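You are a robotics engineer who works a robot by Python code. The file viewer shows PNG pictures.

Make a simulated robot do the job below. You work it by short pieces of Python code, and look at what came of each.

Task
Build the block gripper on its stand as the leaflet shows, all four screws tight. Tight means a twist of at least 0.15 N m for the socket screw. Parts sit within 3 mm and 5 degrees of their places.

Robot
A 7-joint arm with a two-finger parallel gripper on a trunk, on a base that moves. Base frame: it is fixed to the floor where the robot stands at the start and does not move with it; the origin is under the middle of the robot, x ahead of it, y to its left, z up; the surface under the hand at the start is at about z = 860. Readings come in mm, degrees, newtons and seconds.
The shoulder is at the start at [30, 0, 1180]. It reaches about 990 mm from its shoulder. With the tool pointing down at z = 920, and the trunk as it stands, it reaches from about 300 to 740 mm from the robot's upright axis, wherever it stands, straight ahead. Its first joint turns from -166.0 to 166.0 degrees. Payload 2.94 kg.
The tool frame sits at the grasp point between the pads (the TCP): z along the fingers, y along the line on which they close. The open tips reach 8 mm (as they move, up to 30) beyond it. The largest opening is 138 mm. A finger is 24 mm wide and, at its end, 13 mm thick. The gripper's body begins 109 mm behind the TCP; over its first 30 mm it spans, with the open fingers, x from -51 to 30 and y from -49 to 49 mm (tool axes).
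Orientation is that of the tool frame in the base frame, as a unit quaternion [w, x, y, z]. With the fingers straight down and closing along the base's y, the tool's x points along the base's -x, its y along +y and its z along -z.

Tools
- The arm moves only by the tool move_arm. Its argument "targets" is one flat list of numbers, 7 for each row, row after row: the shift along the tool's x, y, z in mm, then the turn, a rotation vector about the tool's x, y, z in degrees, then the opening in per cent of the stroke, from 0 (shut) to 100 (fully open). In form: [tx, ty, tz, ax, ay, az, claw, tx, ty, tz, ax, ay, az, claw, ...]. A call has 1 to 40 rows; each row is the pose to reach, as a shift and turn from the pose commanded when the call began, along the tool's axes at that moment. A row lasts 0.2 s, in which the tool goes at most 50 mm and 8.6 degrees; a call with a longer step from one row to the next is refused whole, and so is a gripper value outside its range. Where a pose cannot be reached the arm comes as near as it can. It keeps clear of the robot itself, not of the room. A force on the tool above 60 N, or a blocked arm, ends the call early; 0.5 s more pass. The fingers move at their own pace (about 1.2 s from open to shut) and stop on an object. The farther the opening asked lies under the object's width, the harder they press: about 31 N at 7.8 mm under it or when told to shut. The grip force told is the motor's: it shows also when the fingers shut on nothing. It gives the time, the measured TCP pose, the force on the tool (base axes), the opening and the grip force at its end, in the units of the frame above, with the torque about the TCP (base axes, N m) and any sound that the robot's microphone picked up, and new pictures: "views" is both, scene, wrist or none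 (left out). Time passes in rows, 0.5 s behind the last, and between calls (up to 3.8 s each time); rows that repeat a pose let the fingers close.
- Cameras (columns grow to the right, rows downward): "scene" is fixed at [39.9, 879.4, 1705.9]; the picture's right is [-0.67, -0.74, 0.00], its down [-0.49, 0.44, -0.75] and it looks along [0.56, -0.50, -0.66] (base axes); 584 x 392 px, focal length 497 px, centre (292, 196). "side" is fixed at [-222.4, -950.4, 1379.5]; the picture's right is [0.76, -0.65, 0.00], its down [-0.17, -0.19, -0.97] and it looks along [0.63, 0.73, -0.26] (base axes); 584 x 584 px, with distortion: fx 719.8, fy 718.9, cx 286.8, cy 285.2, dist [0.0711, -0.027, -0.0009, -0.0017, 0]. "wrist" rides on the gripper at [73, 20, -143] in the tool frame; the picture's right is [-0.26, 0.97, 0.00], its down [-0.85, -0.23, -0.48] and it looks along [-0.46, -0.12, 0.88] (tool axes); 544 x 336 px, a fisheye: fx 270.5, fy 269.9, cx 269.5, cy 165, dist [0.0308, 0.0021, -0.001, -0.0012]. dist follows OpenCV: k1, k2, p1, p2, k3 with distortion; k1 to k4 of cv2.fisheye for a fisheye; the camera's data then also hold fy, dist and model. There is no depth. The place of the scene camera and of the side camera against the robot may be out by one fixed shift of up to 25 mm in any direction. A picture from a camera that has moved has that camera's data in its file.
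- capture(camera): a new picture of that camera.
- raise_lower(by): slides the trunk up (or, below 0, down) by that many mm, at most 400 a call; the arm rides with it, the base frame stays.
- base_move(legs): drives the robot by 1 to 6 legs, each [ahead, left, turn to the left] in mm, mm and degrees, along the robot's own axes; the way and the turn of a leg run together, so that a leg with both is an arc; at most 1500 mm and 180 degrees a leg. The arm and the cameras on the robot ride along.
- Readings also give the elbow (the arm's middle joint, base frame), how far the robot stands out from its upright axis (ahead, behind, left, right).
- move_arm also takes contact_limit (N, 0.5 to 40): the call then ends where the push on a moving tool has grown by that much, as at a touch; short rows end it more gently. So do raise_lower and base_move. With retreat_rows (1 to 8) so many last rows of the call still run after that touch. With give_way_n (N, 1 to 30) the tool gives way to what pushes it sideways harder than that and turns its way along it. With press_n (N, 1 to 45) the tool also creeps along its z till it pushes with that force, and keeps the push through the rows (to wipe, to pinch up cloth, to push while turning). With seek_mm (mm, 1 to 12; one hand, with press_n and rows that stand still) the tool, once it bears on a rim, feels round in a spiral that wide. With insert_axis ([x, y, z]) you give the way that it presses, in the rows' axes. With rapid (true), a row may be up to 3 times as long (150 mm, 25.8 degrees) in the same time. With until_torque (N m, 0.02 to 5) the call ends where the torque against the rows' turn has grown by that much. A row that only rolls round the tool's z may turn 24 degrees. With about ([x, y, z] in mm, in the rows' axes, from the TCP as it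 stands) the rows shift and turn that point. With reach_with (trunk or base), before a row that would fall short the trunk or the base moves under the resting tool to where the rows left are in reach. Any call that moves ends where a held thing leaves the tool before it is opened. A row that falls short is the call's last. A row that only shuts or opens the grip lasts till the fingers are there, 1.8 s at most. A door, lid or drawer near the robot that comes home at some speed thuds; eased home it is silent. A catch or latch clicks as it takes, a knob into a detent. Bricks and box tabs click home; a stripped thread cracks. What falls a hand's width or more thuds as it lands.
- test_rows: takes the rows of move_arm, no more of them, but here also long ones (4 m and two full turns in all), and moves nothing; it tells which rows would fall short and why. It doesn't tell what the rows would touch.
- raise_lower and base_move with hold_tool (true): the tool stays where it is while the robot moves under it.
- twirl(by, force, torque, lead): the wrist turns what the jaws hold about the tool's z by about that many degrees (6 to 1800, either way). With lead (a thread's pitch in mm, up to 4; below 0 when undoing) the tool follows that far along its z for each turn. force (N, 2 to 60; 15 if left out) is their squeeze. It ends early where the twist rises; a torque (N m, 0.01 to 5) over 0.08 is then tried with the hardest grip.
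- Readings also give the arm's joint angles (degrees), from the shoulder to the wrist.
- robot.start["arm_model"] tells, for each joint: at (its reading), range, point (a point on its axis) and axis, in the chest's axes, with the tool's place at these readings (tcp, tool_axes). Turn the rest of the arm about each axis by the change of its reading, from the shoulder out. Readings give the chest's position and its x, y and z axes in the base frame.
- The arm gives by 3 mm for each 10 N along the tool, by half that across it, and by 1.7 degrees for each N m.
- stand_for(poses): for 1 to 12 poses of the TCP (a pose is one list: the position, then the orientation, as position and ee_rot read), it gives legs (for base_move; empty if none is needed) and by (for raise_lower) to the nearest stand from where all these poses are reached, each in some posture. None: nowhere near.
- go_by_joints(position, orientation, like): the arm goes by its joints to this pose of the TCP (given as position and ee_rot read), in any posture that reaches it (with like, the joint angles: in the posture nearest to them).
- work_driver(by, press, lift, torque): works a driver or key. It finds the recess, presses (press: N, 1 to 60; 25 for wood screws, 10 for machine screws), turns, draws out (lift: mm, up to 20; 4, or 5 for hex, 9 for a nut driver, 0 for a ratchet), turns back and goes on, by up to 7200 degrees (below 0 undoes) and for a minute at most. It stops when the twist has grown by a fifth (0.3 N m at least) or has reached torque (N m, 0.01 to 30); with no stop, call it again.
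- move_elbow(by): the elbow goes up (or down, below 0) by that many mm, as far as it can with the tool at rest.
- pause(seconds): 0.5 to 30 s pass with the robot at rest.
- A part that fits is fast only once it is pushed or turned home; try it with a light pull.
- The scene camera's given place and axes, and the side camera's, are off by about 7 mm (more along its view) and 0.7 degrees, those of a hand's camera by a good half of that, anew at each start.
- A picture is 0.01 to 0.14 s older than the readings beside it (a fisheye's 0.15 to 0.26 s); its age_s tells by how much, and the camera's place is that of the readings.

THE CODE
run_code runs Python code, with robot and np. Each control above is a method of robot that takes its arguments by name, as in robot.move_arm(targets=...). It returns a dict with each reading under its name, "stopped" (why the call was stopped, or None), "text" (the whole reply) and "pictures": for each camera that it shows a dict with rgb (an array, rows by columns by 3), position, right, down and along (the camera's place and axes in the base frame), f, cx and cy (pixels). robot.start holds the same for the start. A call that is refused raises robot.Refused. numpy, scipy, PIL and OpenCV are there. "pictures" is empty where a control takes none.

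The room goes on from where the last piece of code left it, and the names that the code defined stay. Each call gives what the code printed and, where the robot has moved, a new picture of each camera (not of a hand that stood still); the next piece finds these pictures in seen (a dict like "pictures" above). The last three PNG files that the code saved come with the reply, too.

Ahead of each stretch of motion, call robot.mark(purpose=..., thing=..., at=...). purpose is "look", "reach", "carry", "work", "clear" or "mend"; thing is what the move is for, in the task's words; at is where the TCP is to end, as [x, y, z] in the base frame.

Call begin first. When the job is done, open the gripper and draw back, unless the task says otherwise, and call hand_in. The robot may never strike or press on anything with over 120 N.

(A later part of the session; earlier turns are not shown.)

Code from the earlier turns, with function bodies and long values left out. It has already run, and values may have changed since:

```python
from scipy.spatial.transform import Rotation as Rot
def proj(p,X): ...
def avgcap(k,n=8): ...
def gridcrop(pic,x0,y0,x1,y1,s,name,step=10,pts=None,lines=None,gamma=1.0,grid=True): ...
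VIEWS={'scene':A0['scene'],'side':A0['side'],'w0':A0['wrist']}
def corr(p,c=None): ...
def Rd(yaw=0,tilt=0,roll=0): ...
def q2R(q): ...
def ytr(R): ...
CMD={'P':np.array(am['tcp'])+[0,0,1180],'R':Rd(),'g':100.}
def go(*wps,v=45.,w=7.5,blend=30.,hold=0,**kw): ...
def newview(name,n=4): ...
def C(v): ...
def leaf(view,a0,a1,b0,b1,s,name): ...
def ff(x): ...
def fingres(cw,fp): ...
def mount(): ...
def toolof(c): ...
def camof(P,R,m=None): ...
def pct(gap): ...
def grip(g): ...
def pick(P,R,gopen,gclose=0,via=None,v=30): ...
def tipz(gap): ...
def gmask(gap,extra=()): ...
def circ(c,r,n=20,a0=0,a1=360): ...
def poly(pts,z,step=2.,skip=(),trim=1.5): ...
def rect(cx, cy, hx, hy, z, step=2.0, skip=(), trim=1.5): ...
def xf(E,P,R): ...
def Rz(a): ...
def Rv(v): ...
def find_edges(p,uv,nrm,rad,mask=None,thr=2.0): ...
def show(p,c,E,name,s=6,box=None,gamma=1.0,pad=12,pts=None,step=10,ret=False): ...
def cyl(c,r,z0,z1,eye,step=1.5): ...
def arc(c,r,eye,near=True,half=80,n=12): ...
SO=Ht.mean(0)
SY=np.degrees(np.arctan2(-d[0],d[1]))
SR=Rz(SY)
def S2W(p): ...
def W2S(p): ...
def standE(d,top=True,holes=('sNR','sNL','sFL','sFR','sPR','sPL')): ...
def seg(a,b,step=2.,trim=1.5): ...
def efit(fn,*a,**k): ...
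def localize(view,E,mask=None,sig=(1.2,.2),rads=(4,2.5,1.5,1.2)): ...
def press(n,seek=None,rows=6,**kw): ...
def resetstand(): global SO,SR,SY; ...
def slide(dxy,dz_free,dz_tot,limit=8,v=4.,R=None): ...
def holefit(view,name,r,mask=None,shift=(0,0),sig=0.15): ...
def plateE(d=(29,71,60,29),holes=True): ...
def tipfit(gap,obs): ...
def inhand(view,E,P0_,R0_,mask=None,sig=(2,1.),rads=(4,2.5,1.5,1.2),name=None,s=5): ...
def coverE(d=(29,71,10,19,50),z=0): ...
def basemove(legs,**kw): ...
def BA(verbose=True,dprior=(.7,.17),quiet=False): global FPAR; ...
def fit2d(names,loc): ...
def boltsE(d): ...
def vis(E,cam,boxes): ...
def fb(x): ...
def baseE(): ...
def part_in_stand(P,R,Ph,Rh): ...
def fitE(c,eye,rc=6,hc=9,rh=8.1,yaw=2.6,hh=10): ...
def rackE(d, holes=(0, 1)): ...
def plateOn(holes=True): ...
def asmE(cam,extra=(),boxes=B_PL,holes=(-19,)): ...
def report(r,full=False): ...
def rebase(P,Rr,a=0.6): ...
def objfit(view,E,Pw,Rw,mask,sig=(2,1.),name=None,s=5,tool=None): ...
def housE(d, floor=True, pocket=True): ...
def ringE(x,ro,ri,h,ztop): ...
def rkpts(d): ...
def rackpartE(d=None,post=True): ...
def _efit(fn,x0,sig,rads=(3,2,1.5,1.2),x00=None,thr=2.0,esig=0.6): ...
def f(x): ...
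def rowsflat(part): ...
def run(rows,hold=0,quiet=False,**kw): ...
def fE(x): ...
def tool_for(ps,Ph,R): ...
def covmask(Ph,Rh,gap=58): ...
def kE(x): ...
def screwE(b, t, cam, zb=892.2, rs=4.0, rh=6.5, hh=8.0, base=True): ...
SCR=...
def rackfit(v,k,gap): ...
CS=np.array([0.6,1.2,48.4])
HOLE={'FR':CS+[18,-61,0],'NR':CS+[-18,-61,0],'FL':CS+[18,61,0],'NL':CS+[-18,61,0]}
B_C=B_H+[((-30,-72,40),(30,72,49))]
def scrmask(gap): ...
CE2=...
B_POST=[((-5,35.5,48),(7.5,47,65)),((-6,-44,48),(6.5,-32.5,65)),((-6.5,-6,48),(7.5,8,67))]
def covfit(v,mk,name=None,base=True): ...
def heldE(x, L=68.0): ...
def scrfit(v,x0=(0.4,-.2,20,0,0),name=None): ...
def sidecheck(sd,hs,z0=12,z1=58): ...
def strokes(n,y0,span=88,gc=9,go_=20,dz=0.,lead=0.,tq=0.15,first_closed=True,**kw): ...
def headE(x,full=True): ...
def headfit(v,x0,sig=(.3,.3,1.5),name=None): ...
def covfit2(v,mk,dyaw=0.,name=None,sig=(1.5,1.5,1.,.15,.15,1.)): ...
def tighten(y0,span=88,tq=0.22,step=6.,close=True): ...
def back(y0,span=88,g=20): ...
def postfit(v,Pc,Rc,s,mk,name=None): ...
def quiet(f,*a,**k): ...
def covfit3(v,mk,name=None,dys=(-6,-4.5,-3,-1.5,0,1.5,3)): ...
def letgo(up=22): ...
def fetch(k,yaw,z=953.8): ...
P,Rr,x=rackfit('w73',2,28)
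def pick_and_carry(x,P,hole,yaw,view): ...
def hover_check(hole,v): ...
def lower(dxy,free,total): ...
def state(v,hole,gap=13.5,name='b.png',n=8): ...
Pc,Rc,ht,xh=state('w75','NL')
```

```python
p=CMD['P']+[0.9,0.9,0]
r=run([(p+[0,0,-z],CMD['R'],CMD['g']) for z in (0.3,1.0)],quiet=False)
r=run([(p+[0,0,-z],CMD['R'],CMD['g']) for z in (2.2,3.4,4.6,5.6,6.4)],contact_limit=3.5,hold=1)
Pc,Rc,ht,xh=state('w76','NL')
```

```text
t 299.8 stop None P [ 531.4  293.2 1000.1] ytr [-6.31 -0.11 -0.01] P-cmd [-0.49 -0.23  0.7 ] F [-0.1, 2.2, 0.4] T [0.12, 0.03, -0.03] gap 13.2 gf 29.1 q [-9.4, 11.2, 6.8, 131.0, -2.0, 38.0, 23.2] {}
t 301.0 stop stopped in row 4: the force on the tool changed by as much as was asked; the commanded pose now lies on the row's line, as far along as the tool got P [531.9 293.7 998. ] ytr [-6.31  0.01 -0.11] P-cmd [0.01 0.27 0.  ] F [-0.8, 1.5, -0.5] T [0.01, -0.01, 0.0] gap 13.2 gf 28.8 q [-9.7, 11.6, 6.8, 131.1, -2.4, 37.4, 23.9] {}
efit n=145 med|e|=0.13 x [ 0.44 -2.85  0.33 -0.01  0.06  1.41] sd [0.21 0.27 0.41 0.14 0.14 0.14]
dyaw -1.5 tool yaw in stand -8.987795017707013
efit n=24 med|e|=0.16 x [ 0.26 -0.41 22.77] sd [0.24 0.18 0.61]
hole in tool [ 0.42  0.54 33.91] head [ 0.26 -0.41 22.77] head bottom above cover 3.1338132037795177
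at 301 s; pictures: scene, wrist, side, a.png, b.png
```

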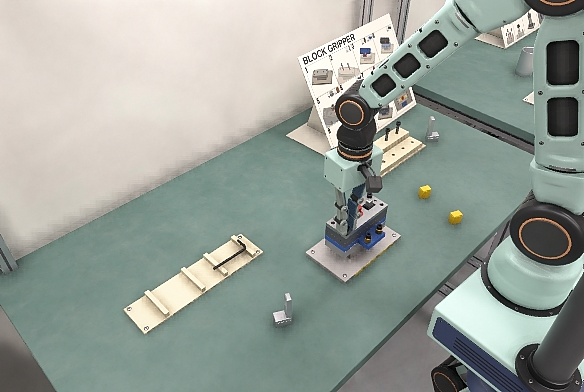

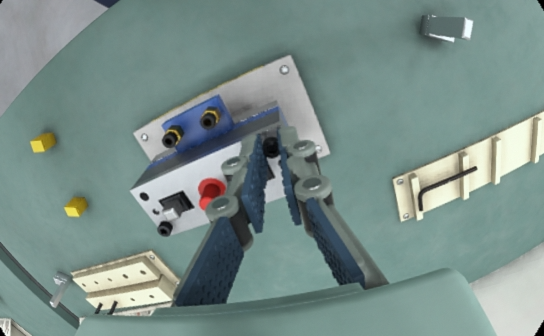

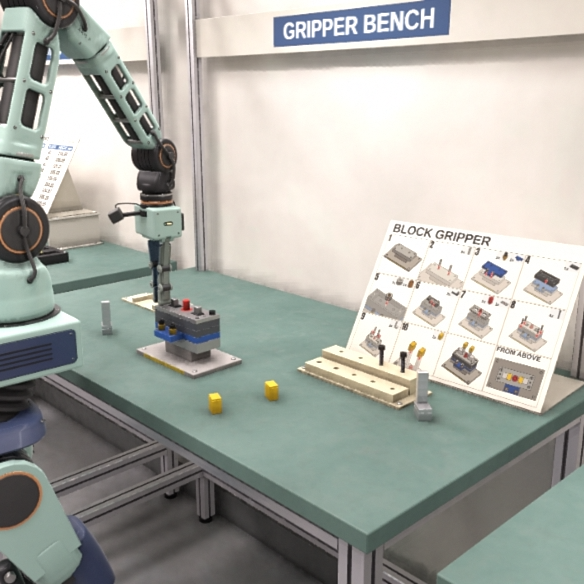

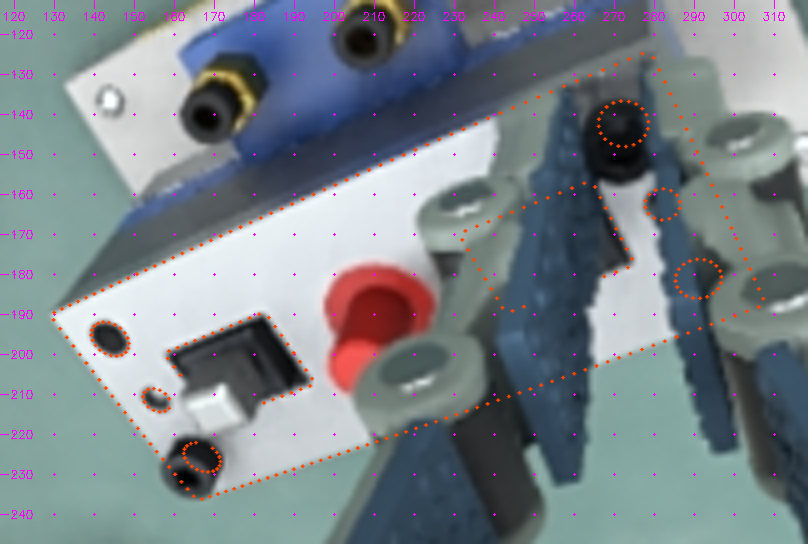

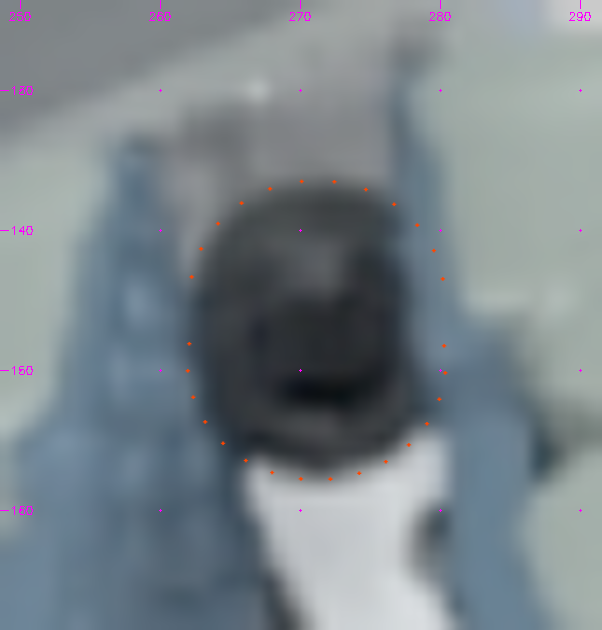

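```python
def stackE(cam,screws=()):
    Eb=vis(baseE(),cam,B_C); E=CE2.copy(); E[:,:3]+=CS
    bx=list(B_POST)+[(tuple(HOLE[s]+[-7,-8,-.5]),tuple(HOLE[s]+[7,6,8])) for s in screws]
    E=vis(E,cam,bx); return np.vstack([Eb,E])
def stackfit(v,mk,screws=(),dy=0,name=None,sig=(1.5,1.5,1.5,.15,.15,.5)):
    p=VIEWS[v]; P0,R0=toolof(corr(p)); R0=Rz(dy)@R0; E=xf(stackE(camof(P0,R0),screws),SO,SR)
    x=efit(lambda x:[(p,camof(P0+x[:3],Rv(x[3:])@R0),E,mk)],np.zeros(6),sig,(4,2.5,1.5,1.2))
    P,R=P0+x[:3],Rv(x[3:])@R0; p['cam']=camof(P,R); p['tool']=(P,R); s=W2S(P)
    if name: show(p,p['cam'],E,name,s=4)
    print(v,'tool in stand',s,'above cover',s[2]-CS[2],'ytr',ytr(R)); return P,R
for v,scr in (('w64',()),('w71',()),('w74',('FR',)),('w75',('FR',)),('w76',('FR',))): stackfit(v,scrmask(13.5),scr,name='a.png')
sd=avgcap('side',12); gridcrop(sd,140,275,200,325,14,'c.png',step=5)
for v in ('w74','w75','w76'): print(v); headfit(v,[.5,-.4,21.5],sig=(.05,.3,2))
headfit('w62',[.5,-.4,20.],sig=(.05,.3,2)); headfit('w64',[.5,-.4,20.],sig=(.05,.3,2))
```

```text
efit n=333 med|e|=0.16 x [-0.32 -0.04  0.33 -0.08 -0.11  0.12] sd [0.1  0.12 0.14 0.07 0.08 0.05]
w64 tool in stand [ 18.91 -60.56  80.87] above cover 32.471298660717686 ytr [-2.99  0.05 -0.  ]
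efit n=286 med|e|=0.17 x [ 0.81 -1.11 -0.62 -0.1  -0.21  0.03] sd [0.11 0.11 0.16 0.08 0.09 0.05]
w71 tool in stand [ 17.53 -60.29  81.29] above cover 32.88914580322214 ytr [-17.69   0.45   0.03]
efit n=264 med|e|=0.12 x [-0.42  0.49 -1.88 -0.24 -0.06  0.03] sd [0.22 0.27 0.25 0.08 0.08 0.07]
w74 tool in stand [-16.26  62.44 145.7 ] above cover 97.30193362787483 ytr [-6.31 -0.16 -0.07]
efit n=232 med|e|=0.12 x [-0.23 -1.25 -1.9  -0.31 -0.15 -0.06] sd [0.15 0.21 0.18 0.08 0.08 0.06]
w75 tool in stand [-17.73  60.41  84.55] above cover 36.152421550418104 ytr [-6.27 -0.1   0.1 ]
efit n=232 med|e|=0.12 x [-0.52  2.03 -0.38 -0.15 -0.12 -0.08] sd [0.15 0.2  0.17 0.08 0.08 0.06]
w76 tool in stand [-16.94  61.32  81.63] above cover 33.23363035071916 ytr [-6.34  0.11 -0.1 ]
w74
efit n=23 med|e|=0.20 x [ 0.5  -0.28 21.94] sd [0.05 0.17 0.37]
w75
efit n=26 med|e|=0.26 x [ 0.5  -0.15 22.15] sd [0.05 0.16 0.37]
w76
efit n=25 med|e|=0.20 x [ 0.5  -0.29 22.2 ] sd [0.05 0.16 0.34]
efit n=24 med|e|=0.21 x [ 0.5  -0.35 20.02] sd [0.05 0.16 0.34]
efit n=23 med|e|=0.12 x [ 0.5  -0.43 19.89] sd [0.05 0.16 0.33]
at 301 s; pictures: a.png, c.png
```

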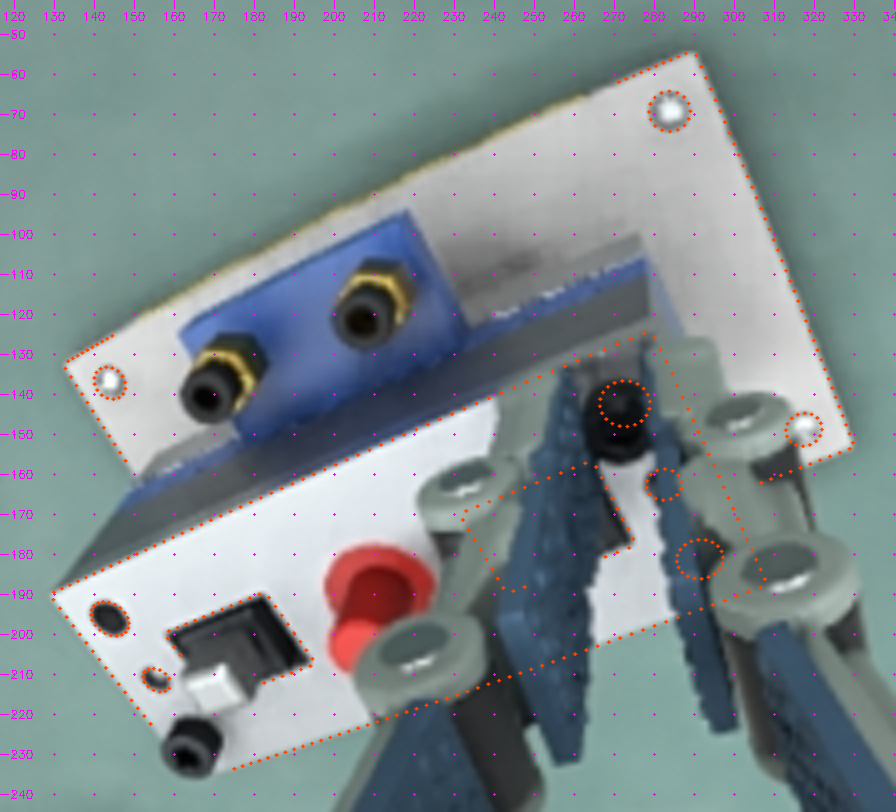

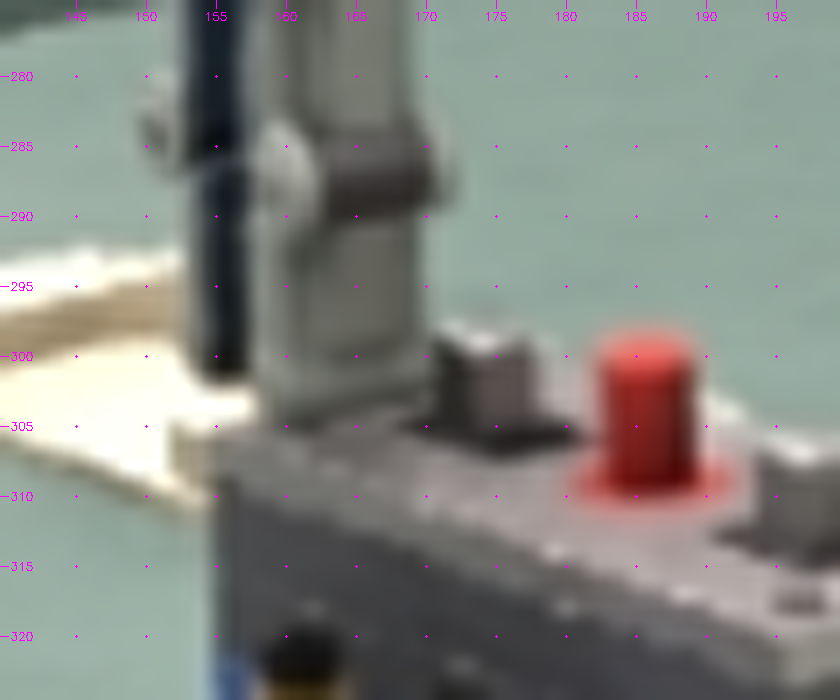

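```python
def strokes2(n,y0,span,first_closed,dz0=0.,gc=9,go_=19,tq=0.12):
    p=CMD['P'].copy(); rows=[]; assert abs(ytr(CMD['R'])[0]-y0)<3
    for i in range(n):
        q=p+[0,0,-dz0] if i==0 else p
        g=CMD['g'] if (i==0 and first_closed) else pct(gc)
        rows.append((q.copy(),Rd(y0),g))
        rows+=[(q.copy(),Rd(y0-span*k/4),g) for k in(1,2,3,4)]
        rows.append((p.copy(),Rd(y0-span),pct(go_)))
        rows+=[(p.copy(),Rd(y0-span*k/4),pct(go_)) for k in(3,2,1,0)]
    r=robot.move_arm(targets=rowsflat(rows),until_torque=tq)
    if r['stopped'] is None: CMD['P'],CMD['R'],CMD['g']=rows[-1]
    else:
        k=int(r['stopped'].split('row ')[1].split(':')[0]); CMD['P']=np.array(r['position']); CMD['R']=q2R(r['ee_rot']); CMD['g']=rows[k-1][2]
    report(r); return r
Y0=SY-8; SP=83
CMD['P']=CMD['P']+[0,0.2,0]
robot.mark(purpose='work',thing='socket screw',at=list(CMD['P']))
r=strokes2(4,Y0,SP,True,dz0=0.7)
if r['stopped'] is None: r=strokes2(4,Y0,SP,False)
def state2(v,hole,scr,gap=19,dy=-2.2):
    newview(v,8); P,R=stackfit(v,scrmask(gap),scr,dy=dy,name='a.png',sig=(1.5,1.5,1.5,.15,.15,1.5))
    ax=R.T@(S2W(HOLE[hole]+[-0.1,-1.2,0])-P); xh=headfit(v,[ax[0],ax[1],ax[2]-10],sig=(.2,.4,2.5),name='b.png'); print('axis in tool',ax,'head bottom above cover',ax[2]-xh[2]-8); return P,R,xh
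P,Rr,xh=state2('w77','NL',('FR',))
```

```text
t 312.5 stop None P [531.5 292.2 997.4] ytr [-4.82  0.22  0.24] P-cmd [-0.39 -1.43 -0.6 ] F [0.6, -0.1, 0.6] T [-0.02, -0.04, -0.01] gap 18.3 gf 0.0 q [-10.3, 11.4, 5.6, 131.4, -1.7, 37.1, 21.5] {}
t 323.8 stop None P [532.1 292.7 996.7] ytr [-5.27 -0.01  0.11] P-cmd [ 0.21 -0.93 -1.3 ] F [-0.3, 0.0, -0.2] T [-0.04, 0.03, -0.01] gap 18.3 gf 0.1 q [-11.0, 11.6, 5.0, 131.4, -1.4, 36.9, 21.6] {}
efit n=225 med|e|=0.12 x [ 0.9   0.37 -0.9  -0.17 -0.12  0.92] sd [0.16 0.18 0.18 0.08 0.08 0.07]
w77 tool in stand [-16.87  60.03  80.81] above cover 32.412639905648554 ytr [-6.54  0.19  0.14]
efit n=28 med|e|=0.14 x [ 0.87  1.01 23.39] sd [0.19 0.13 0.53]
axis in tool [ 0.89  0.78 32.41] head bottom above cover 1.0181098332927725
at 324 s; pictures: scene, wrist, side, a.png, b.png
```

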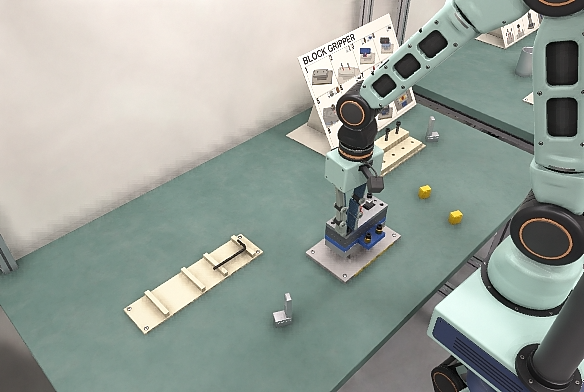

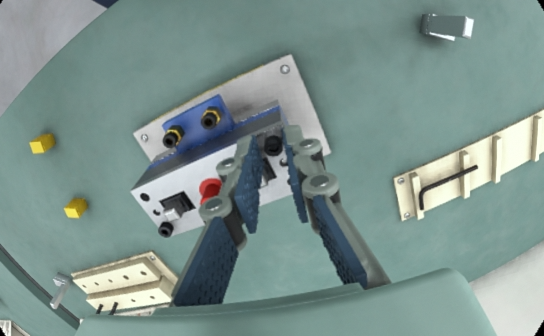

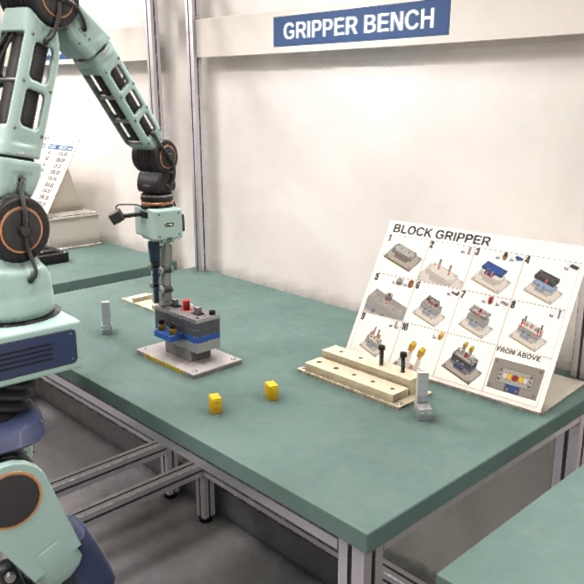

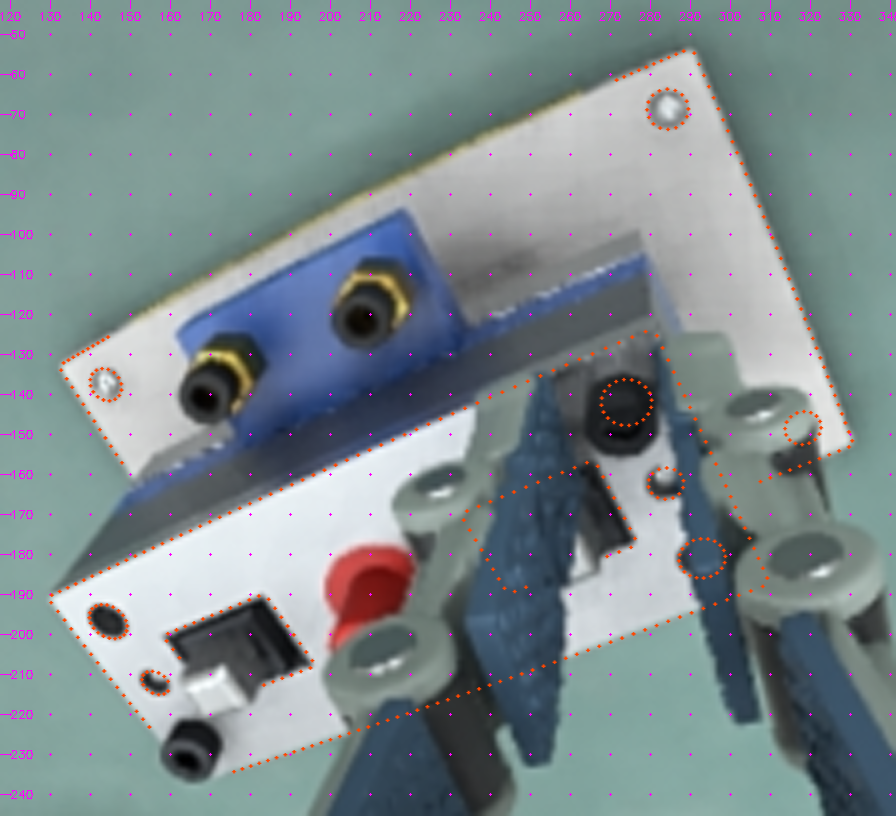

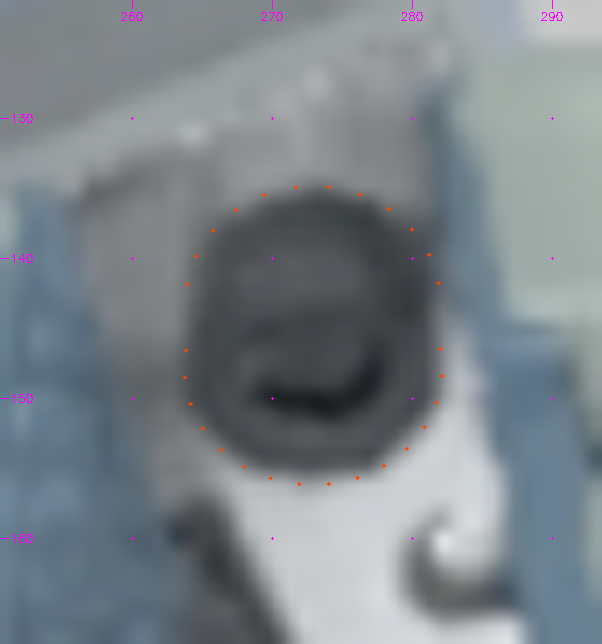

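```python
CMD['P']=CMD['P'].copy()
def strokes3(n,y0,span,first_closed=False,d=(0,0,0),dz0=0.,gc=9,go_=19,tq=0.12):
    p=CMD['P']+d; rows=[]; assert abs(ytr(CMD['R'])[0]-y0)<3
    for i in range(n):
        q=p+[0,0,-dz0] if i==0 else p
        g=CMD['g'] if (i==0 and first_closed) else pct(gc)
        rows.append((q.copy(),Rd(y0),g))
        rows+=[(q.copy(),Rd(y0-span*k/4),g) for k in(1,2,3,4)]
        rows.append((p.copy(),Rd(y0-span),pct(go_)))
        rows+=[(p.copy(),Rd(y0-span*k/4),pct(go_)) for k in(3,2,1,0)]
    r=robot.move_arm(targets=rowsflat(rows),until_torque=tq)
    if r['stopped'] is None: CMD['P'],CMD['R'],CMD['g']=rows[-1]
    else:
        k=int(r['stopped'].split('row ')[1].split(':')[0]); CMD['P']=np.array(r['position']); CMD['R']=q2R(r['ee_rot']); CMD['g']=rows[k-1][2]
    report(r); return r
r=strokes3(4,Y0,SP,d=(-0.1,0.8,0.3))
if r['stopped'] is None: r=strokes3(4,Y0,SP)
if r['stopped'] is None: r=strokes3(3,Y0,SP)
P,Rr,xh=state2('w78','NL',('FR',),gap=r['finger_gap'],dy=-1.5 if r['stopped'] is None else 0)
```

```text
t 335.8 stop None P [531.7 291.8 997.7] ytr [-5.04  0.11  0.12] P-cmd [-0.09 -2.63 -0.6 ] F [0.3, 0.2, -0.8] T [0.0, 0.02, 0.02] gap 18.2 gf 0.0 q [-11.5, 11.5, 4.7, 131.2, -1.5, 37.3, 21.6] {}
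t 347.5 stop None P [531.7 292.2 997.3] ytr [-5.04  0.11  0.01] P-cmd [-0.09 -2.23 -1.  ] F [0.2, 0.9, 0.6] T [0.01, 0.03, 0.0] gap 18.2 gf 0.1 q [-11.7, 11.6, 4.5, 131.2, -1.6, 37.2, 21.9] {}
t 356.0 stop None P [531.8 293.2 996.4] ytr [-5.27 -0.01  0.11] P-cmd [ 0.01 -1.23 -1.9 ] F [0.4, 0.7, -0.5] T [0.0, 0.03, -0.03] gap 18.3 gf 0.1 q [-11.8, 11.5, 4.2, 131.2, -1.2, 37.3, 21.5] {}
efit n=220 med|e|=0.11 x [-0.36  0.73 -1.82 -0.11 -0.07 -1.18] sd [0.16 0.19 0.18 0.08 0.08 0.07]
w78 tool in stand [-16.92  61.14  81.19] above cover 32.78922052580274 ytr [-7.8   0.1   0.07]
efit n=28 med|e|=0.13 x [ 0.61 -0.08 26.51] sd [0.19 0.13 0.54]
axis in tool [ 0.6  -0.28 32.79] head bottom above cover -1.7202001885896756
at 356 s; pictures: scene, wrist, side, a.png, b.png
```

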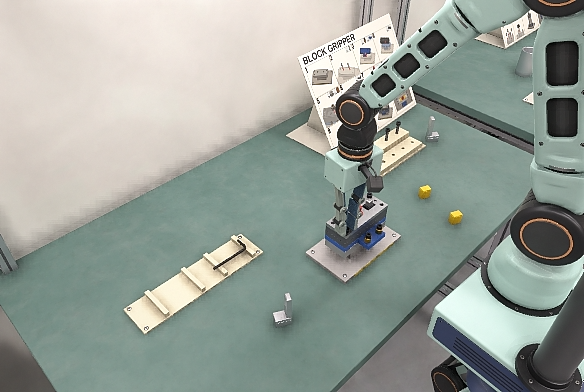

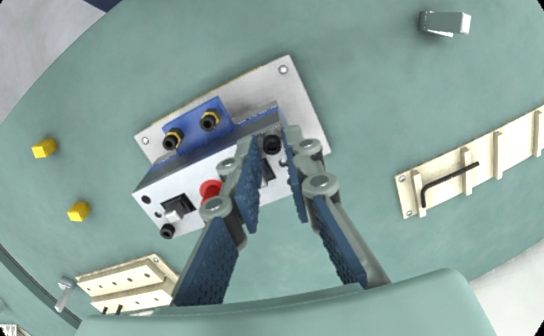

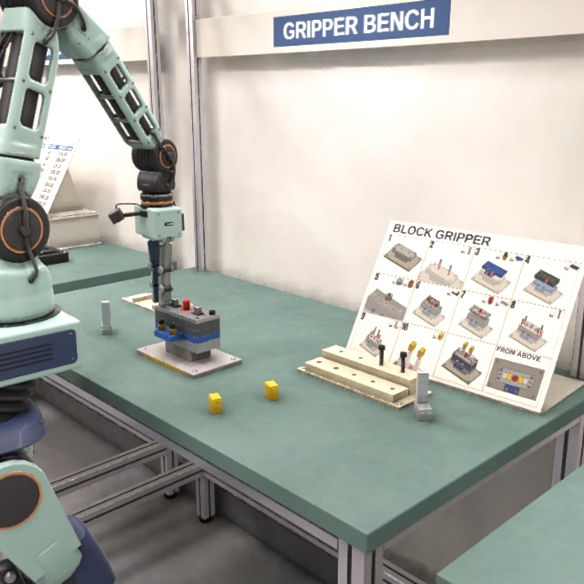

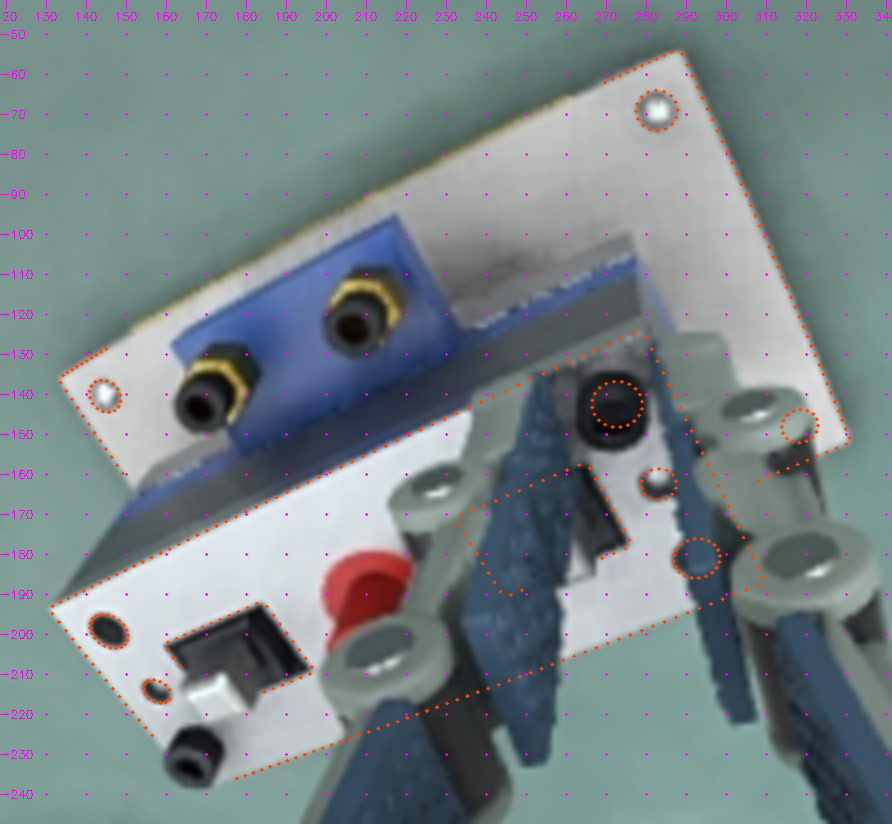

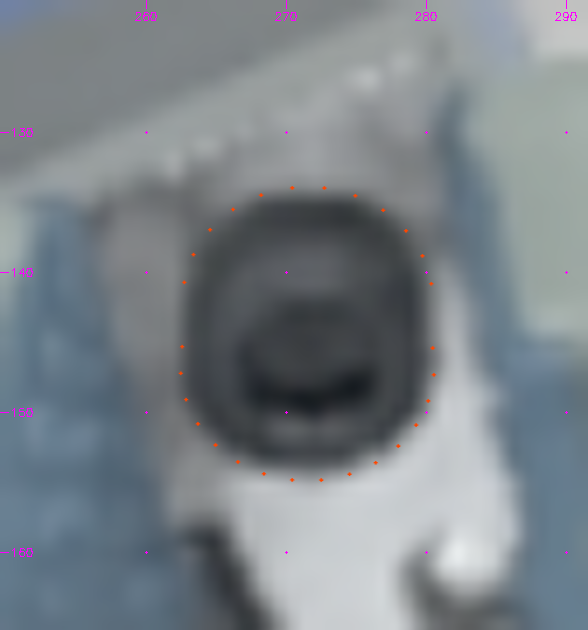

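```python
def final(y0,span,tq=0.25,step=5.,d=(0,0,0),tries=3):
    p=CMD['P']+d
    for t in range(tries):
        r=run([(p,Rd(y0),0.)],hold=1)
        n=int(np.ceil(span/step)); rows=[(p,Rd(y),0.) for y in np.linspace(y0,y0-span,n+1)[1:]]
        r=robot.move_arm(targets=rowsflat(rows),until_torque=tq)
        if r['stopped'] is not None:
            CMD['P']=np.array(r['position']); CMD['R']=q2R(r['ee_rot']); CMD['g']=0.; report(r); return r
        CMD['P'],CMD['R'],CMD['g']=rows[-1]; report(r)
        if abs(r['torque'][2])>0.1 or t==tries-1: return r
        back(y0,g=19)
r=final(Y0,SP,d=(0,0,-1.),tries=2)
v='w79'; newview(v,8); gridcrop(VIEWS[v],240,120,305,175,12,'b.png',grid=True,gamma=.55)
```

```text
t 356.7 stop None P [531.9 293.2 996.3] ytr [-5.27 -0.01  0.23] P-cmd [ 0.11 -1.23 -1.  ] F [0.2, 0.4, 2.3] T [0.01, 0.01, -0.03] gap 12.9 gf 30.6 q [-11.8, 11.6, 4.2, 131.2, -1.1, 37.2, 21.4] {}
t 360.9 stop stopped in row 14: the torque grew by the amount asked; the commanded pose is now the measured one P [530.  292.2 997.2] ytr [-68.81   0.06  -0.09] P-cmd [0. 0. 0.] F [-1.1, 0.6, 0.8] T [0.0, -0.01, -0.01] gap 11.7 gf 31.0 q [-21.1, 11.6, -5.6, 131.3, 1.6, 37.3, 82.5] {}
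at 361 s; pictures: scene, wrist, side, b.png
```

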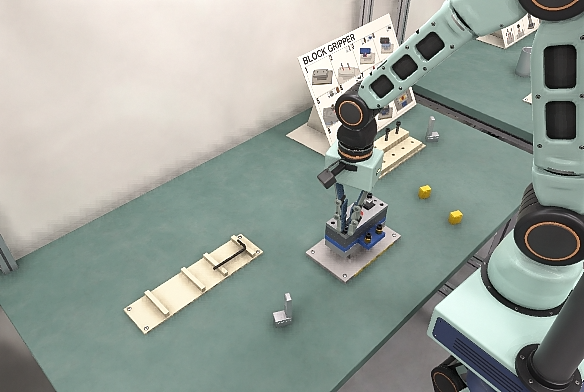

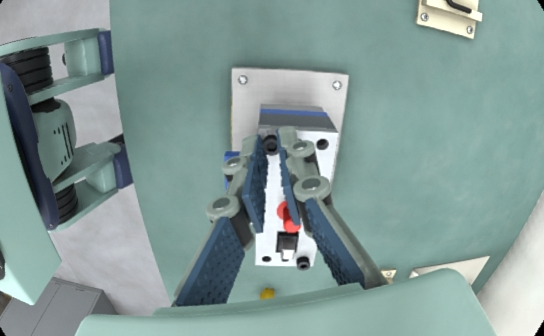

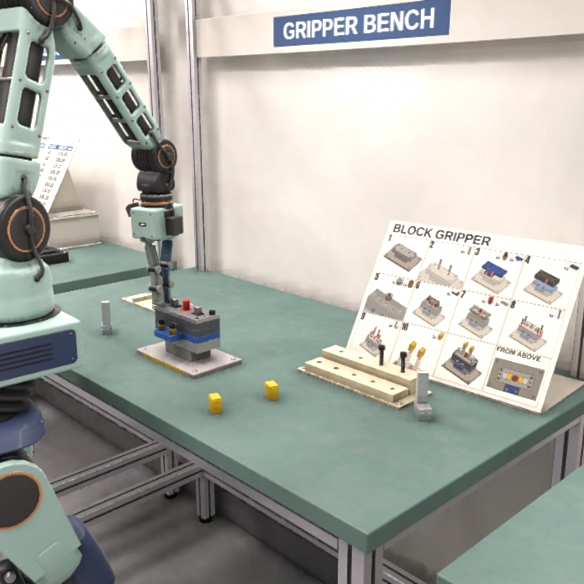

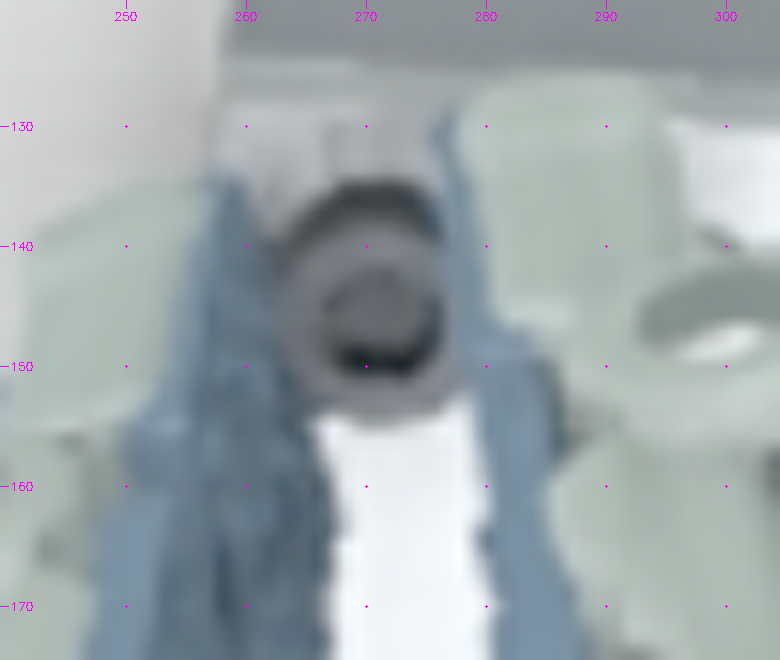

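```python
def confirm(span=15,tq=0.25):
    y=ytr(CMD['R'])[0]; CMD['R']=Rd(y); r=tighten(y,span=span,tq=tq,step=2.5,close=False); print('turned',y-ytr(q2R(r['ee_rot']))[0]); return r
r=confirm()
if r['stopped'] is not None:
    letgo(24)
    r=fetch(3,SY+45,953.2)
    P,Rr,x=rackfit('w80',3,28)
```

```text
t 361.8 stop stopped in row 3: the torque grew by the amount asked; the commanded pose is now the measured one P [530.  292.1 997.2] ytr [-70.88  -0.03  -0.16] P-cmd [0. 0. 0.] F [-1.5, 0.2, -0.7] T [-0.01, 0.0, -0.03] gap 11.7 gf 30.6 q [-21.4, 11.6, -5.9, 131.3, 1.7, 37.3, 84.4] {}
turned 2.065225297025492
t 367.8 stop None P [ 755.7 -114.5  954.1] ytr [47.65 -0.05 -0.1 ] P-cmd [ 2.1 -0.1  0.9] F [-0.2, -0.5, 0.4] T [-0.01, 0.0, 0.0] gap 27.7 gf 0.0 q [31.8, 55.1, 5.7, 62.9, -5.4, 62.0, -74.4] {'mean force': [0.51, -0.06, -0.18]}
efit n=351 med|e|=0.12 x [ 0.83 -2.47  0.04 -0.27  0.22  0.03] sd [0.19 0.21 0.22 0.1  0.13 0.03]
w80 tool [ 756.82 -116.55  953.48] ytr [47.72 -0.35 -0.15] in stand [ 188.87 -358.29   39.83] est-cmd [ 3.22 -2.15  0.28]
efit n=52 med|e|=0.15 x [ 753.59 -114.74  932.02] sd [0.19 0.15 0.54]
head in tool [ 0.7   3.67 21.46] world off [ -3.23   1.81 -21.47]
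at 368 s; pictures: scene, wrist, side, a.png
```

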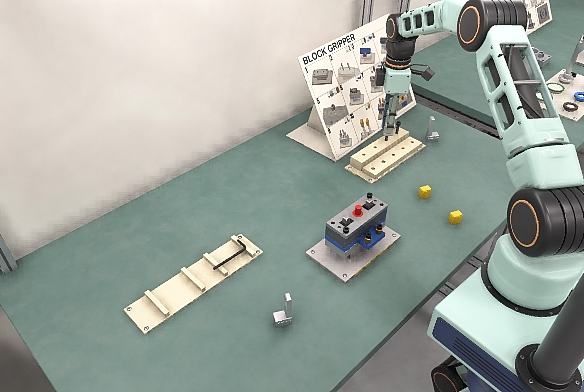

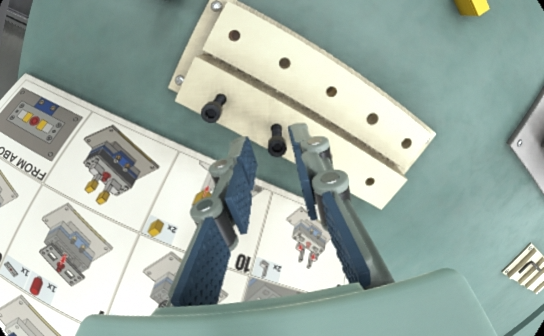

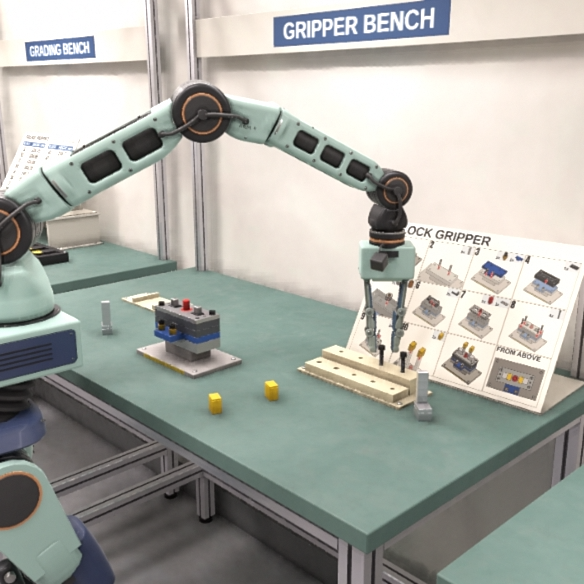

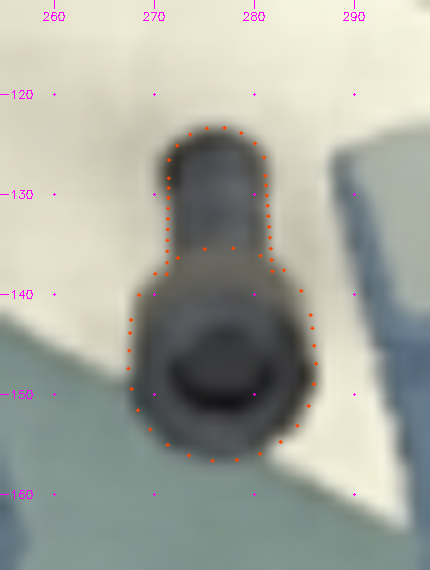

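```python
def hover_check(hole,v,scr):
    newview(v,8); P,Rr=stackfit(v,scrmask(13.5),scr)
    Pc,Rc=covfit2(v,scrmask(13.5),0,'a.png'); xs=scrfit(v,(0.4,-.3,21,0,0),name='b.png')
    ht=Pc+Rc@(HOLE[hole]-CS); tip=xs[:3]+[xs[3],xs[4],68]
    dw=Rr@(ht-tip); print('hole in tool',ht,'by stack',Rr.T@(S2W(HOLE[hole])-P),'head',xs[:3],'tip',tip,'hole-tip world',dw,'hole-head world',Rr@(ht-xs[:3]))
    sd=avgcap('side',10)
    try: sidecheck(sd,HOLE[hole],14,55)
    except Exception as e: print(e)
    uv=proj(corr(sd),S2W(HOLE[hole]))[0]; gridcrop(sd,uv[0]-30,uv[1]-50,uv[0]+30,uv[1]+15,10,'c.png',step=5)
    return dw,Pc,Rc
def pick_and_carry(x,P,Rr,hole,yaw,view,scr):
    off=x-P-Rr@np.array([0.3,-0.3,20.8]); n=np.linalg.norm(off[:2]); off[:2]*=max(.6,(n-.4)/n)
    p0=CMD['P']+off; R0=CMD['R'].copy()
    r=run([(p0,R0,pct(26)),(p0,R0,pct(22)),(p0,R0,pct(18)),(p0,R0,pct(14)),(p0,R0,pct(9)),(p0,R0,pct(5))],hold=1)
    assert 10<r['finger_gap']<15
    h=S2W(HOLE[hole]); R=Rd(yaw)
    robot.mark(purpose='carry',thing='socket screw',at=[h[0],h[1],h[2]+33])
    r=go((p0+[0,0,37],None,None),v=10,contact_limit=12)
    assert r['stopped'] is None
    d=h-p0; d[2]=0; d/=np.linalg.norm(d)
    r=go((p0+5*d+[0,0,85],None,None),([*(h-150*d)[:2],1088],Rot.from_matrix([R0,R]).mean().as_matrix(),None),([h[0],h[1],1086],R,None),([h[0],h[1],1061],R,None),blend=18,hold=3,v=40)
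    return hover_check(hole,view,scr)
dw,Pc,Rc=pick_and_carry(x,P,Rr,'NR',SY+94,'w81',('FR','NL'))
postfit('w81',Pc,Rc,1,None); postfit('w81',Pc,Rc,-1,None)
```

```text
t 369.9 stop None P [ 752.8 -111.7  952.2] ytr [47.65  0.01 -0.26] P-cmd [ 2.08  0.57 -0.33] F [-0.4, 0.3, 0.2] T [-0.02, 0.01, 0.03] gap 12.6 gf 27.9 q [31.9, 54.3, 5.7, 64.6, -5.4, 61.0, -74.4] {'mean force': [-0.03, -0.02, 0.13]}
t 371.9 stop None P [ 751.  -111.4  991.6] ytr [47.65  0.01 -0.26] P-cmd [0.28 0.87 2.07] F [-0.4, -0.5, -0.1] T [0.03, 0.0, -0.01] gap 12.6 gf 28.1 q [32.0, 51.4, 5.9, 63.5, -5.2, 65.0, -74.5] {}
t 375.2 stop None P [ 538.9  173.5 1059.8] ytr [96.81 -0.1  -0.24] P-cmd [ 1.89  1.39 -1.2 ] F [-0.2, 0.1, -0.3] T [-0.01, 0.01, 0.0] gap 12.6 gf 27.3 q [25.6, 3.6, 22.0, 128.2, -1.9, 48.3, -99.8] {'mean force': [0.23, -0.18, -0.62]}
efit n=198 med|e|=0.13 x [-0.77  1.14  0.41 -0.21  0.12  0.09] sd [0.25 0.24 0.33 0.08 0.08 0.1 ]
w81 tool in stand [-15.99 -59.11 145.64] above cover 97.24431904125092 ytr [96.88 -0.41  0.02]
efit n=103 med|e|=0.14 x [ 1.11 -0.87 -0.15 -0.   -0.08  0.1 ] sd [0.21 0.18 0.49 0.15 0.14 0.15]
efit n=59 med|e|=0.12 x [ 0.07 -0.46 20.6  -0.28  0.32] sd [0.26 0.16 0.49 0.75 0.33]
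hole in tool [ 0.08  1.54 96.76] by stack [-0.11  1.43 97.25] head [ 0.07 -0.46 20.6 ] tip [-0.21 -0.14 88.6 ] hole-tip world [-1.63 -0.54 -8.16] hole-head world [ -1.94  -0.79 -76.16]
side offsets (mm right) [(0, np.float64(0.61)), (np.float64(14.0), np.float64(1.18)), (np.float64(22.2), np.float64(2.68)), (np.float64(30.4), np.float64(2.26)), (np.float64(38.599999999999994), np.float64(2.39)), (np.float64(46.8), np.float64(2.36)), (np.float64(55.0), np.float64(2.35))] right [ 0.76 -0.65 -0.  ]
efit n=27 med|e|=0.23 x [ 0.17 38.2  15.58] sd [0.26 0.3  0.2 ]
efit n=24 med|e|=0.29 x [  0.56 -40.35  15.6 ] sd [0.26 0.52 0.2 ]
at 375 s; pictures: scene, wrist, side, a.png, b.png, c.png
```

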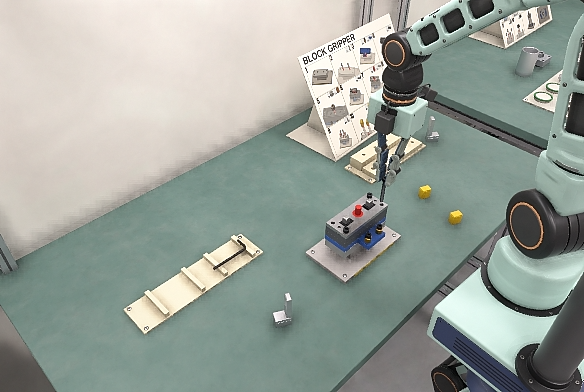

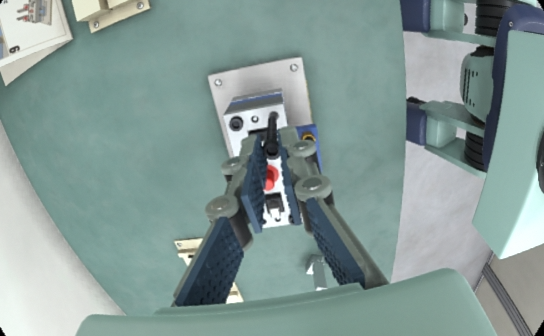

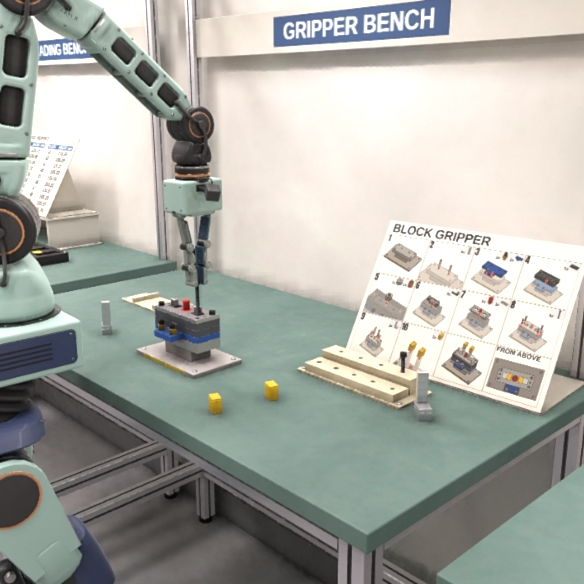

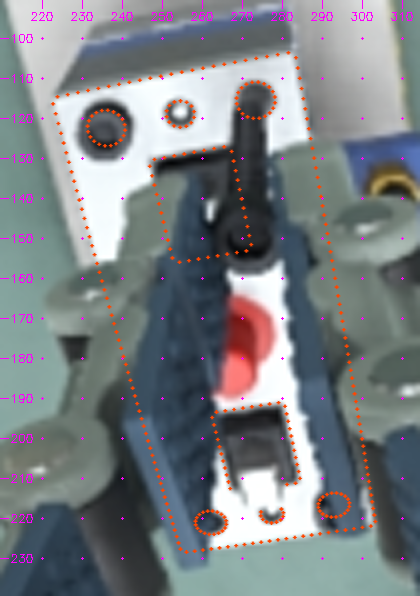

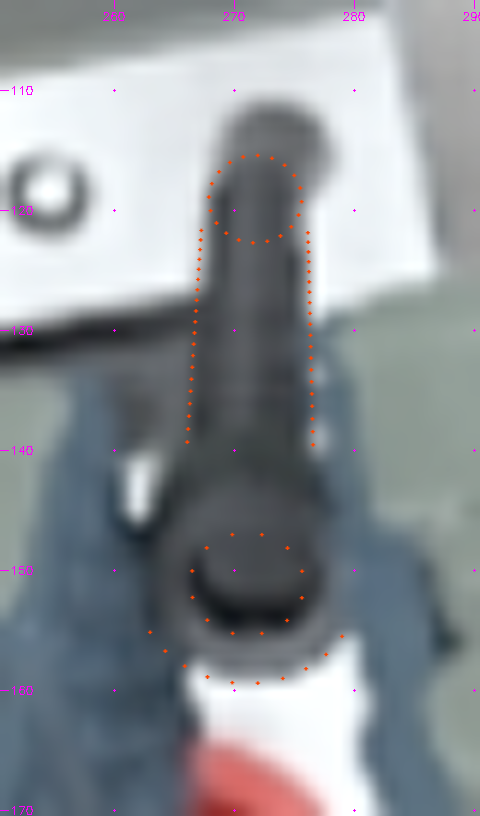

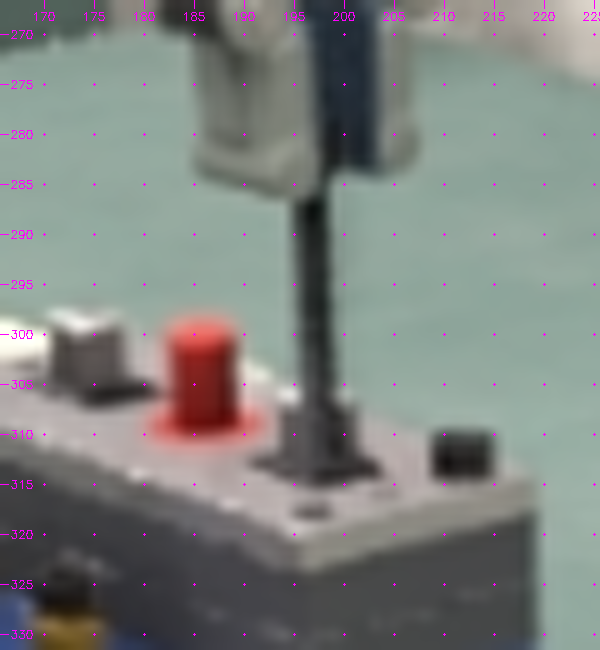

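```python
r=lower([-1.45,-0.25],8.2,64.0)
P,Rr,xh=state2('w82','NR',('FR','NL'),gap=13.2,dy=0)
```

```text
t 379.5 stop stopped in row 19: the force on the tool changed by as much as was asked; the commanded pose now lies on the row's line, as far along as the tool got P [535.8 172.4 997.1] ytr [96.73 -0.09 -0.08] P-cmd [0.24 0.54 0.  ] F [0.0, 0.2, -0.6] T [-0.03, 0.01, 0.0] gap 12.6 gf 27.8 q [23.9, 11.4, 20.9, 132.4, -6.8, 37.1, -95.4] {}
efit n=139 med|e|=0.13 x [-1.15 -1.05 -1.07 -0.17 -0.    0.06] sd [0.22 0.21 0.26 0.09 0.1  0.1 ]
w82 tool in stand [-18.38 -60.69  82.35] above cover 33.94770457368018 ytr [96.86 -0.28  0.  ]
efit n=24 med|e|=0.29 x [ 0.25 -1.15 25.96] sd [0.19 0.21 0.66]
axis in tool [ 0.21 -0.86 33.95] head bottom above cover -0.006830987936385924
at 379 s; pictures: scene, wrist, side, a.png, b.png
```

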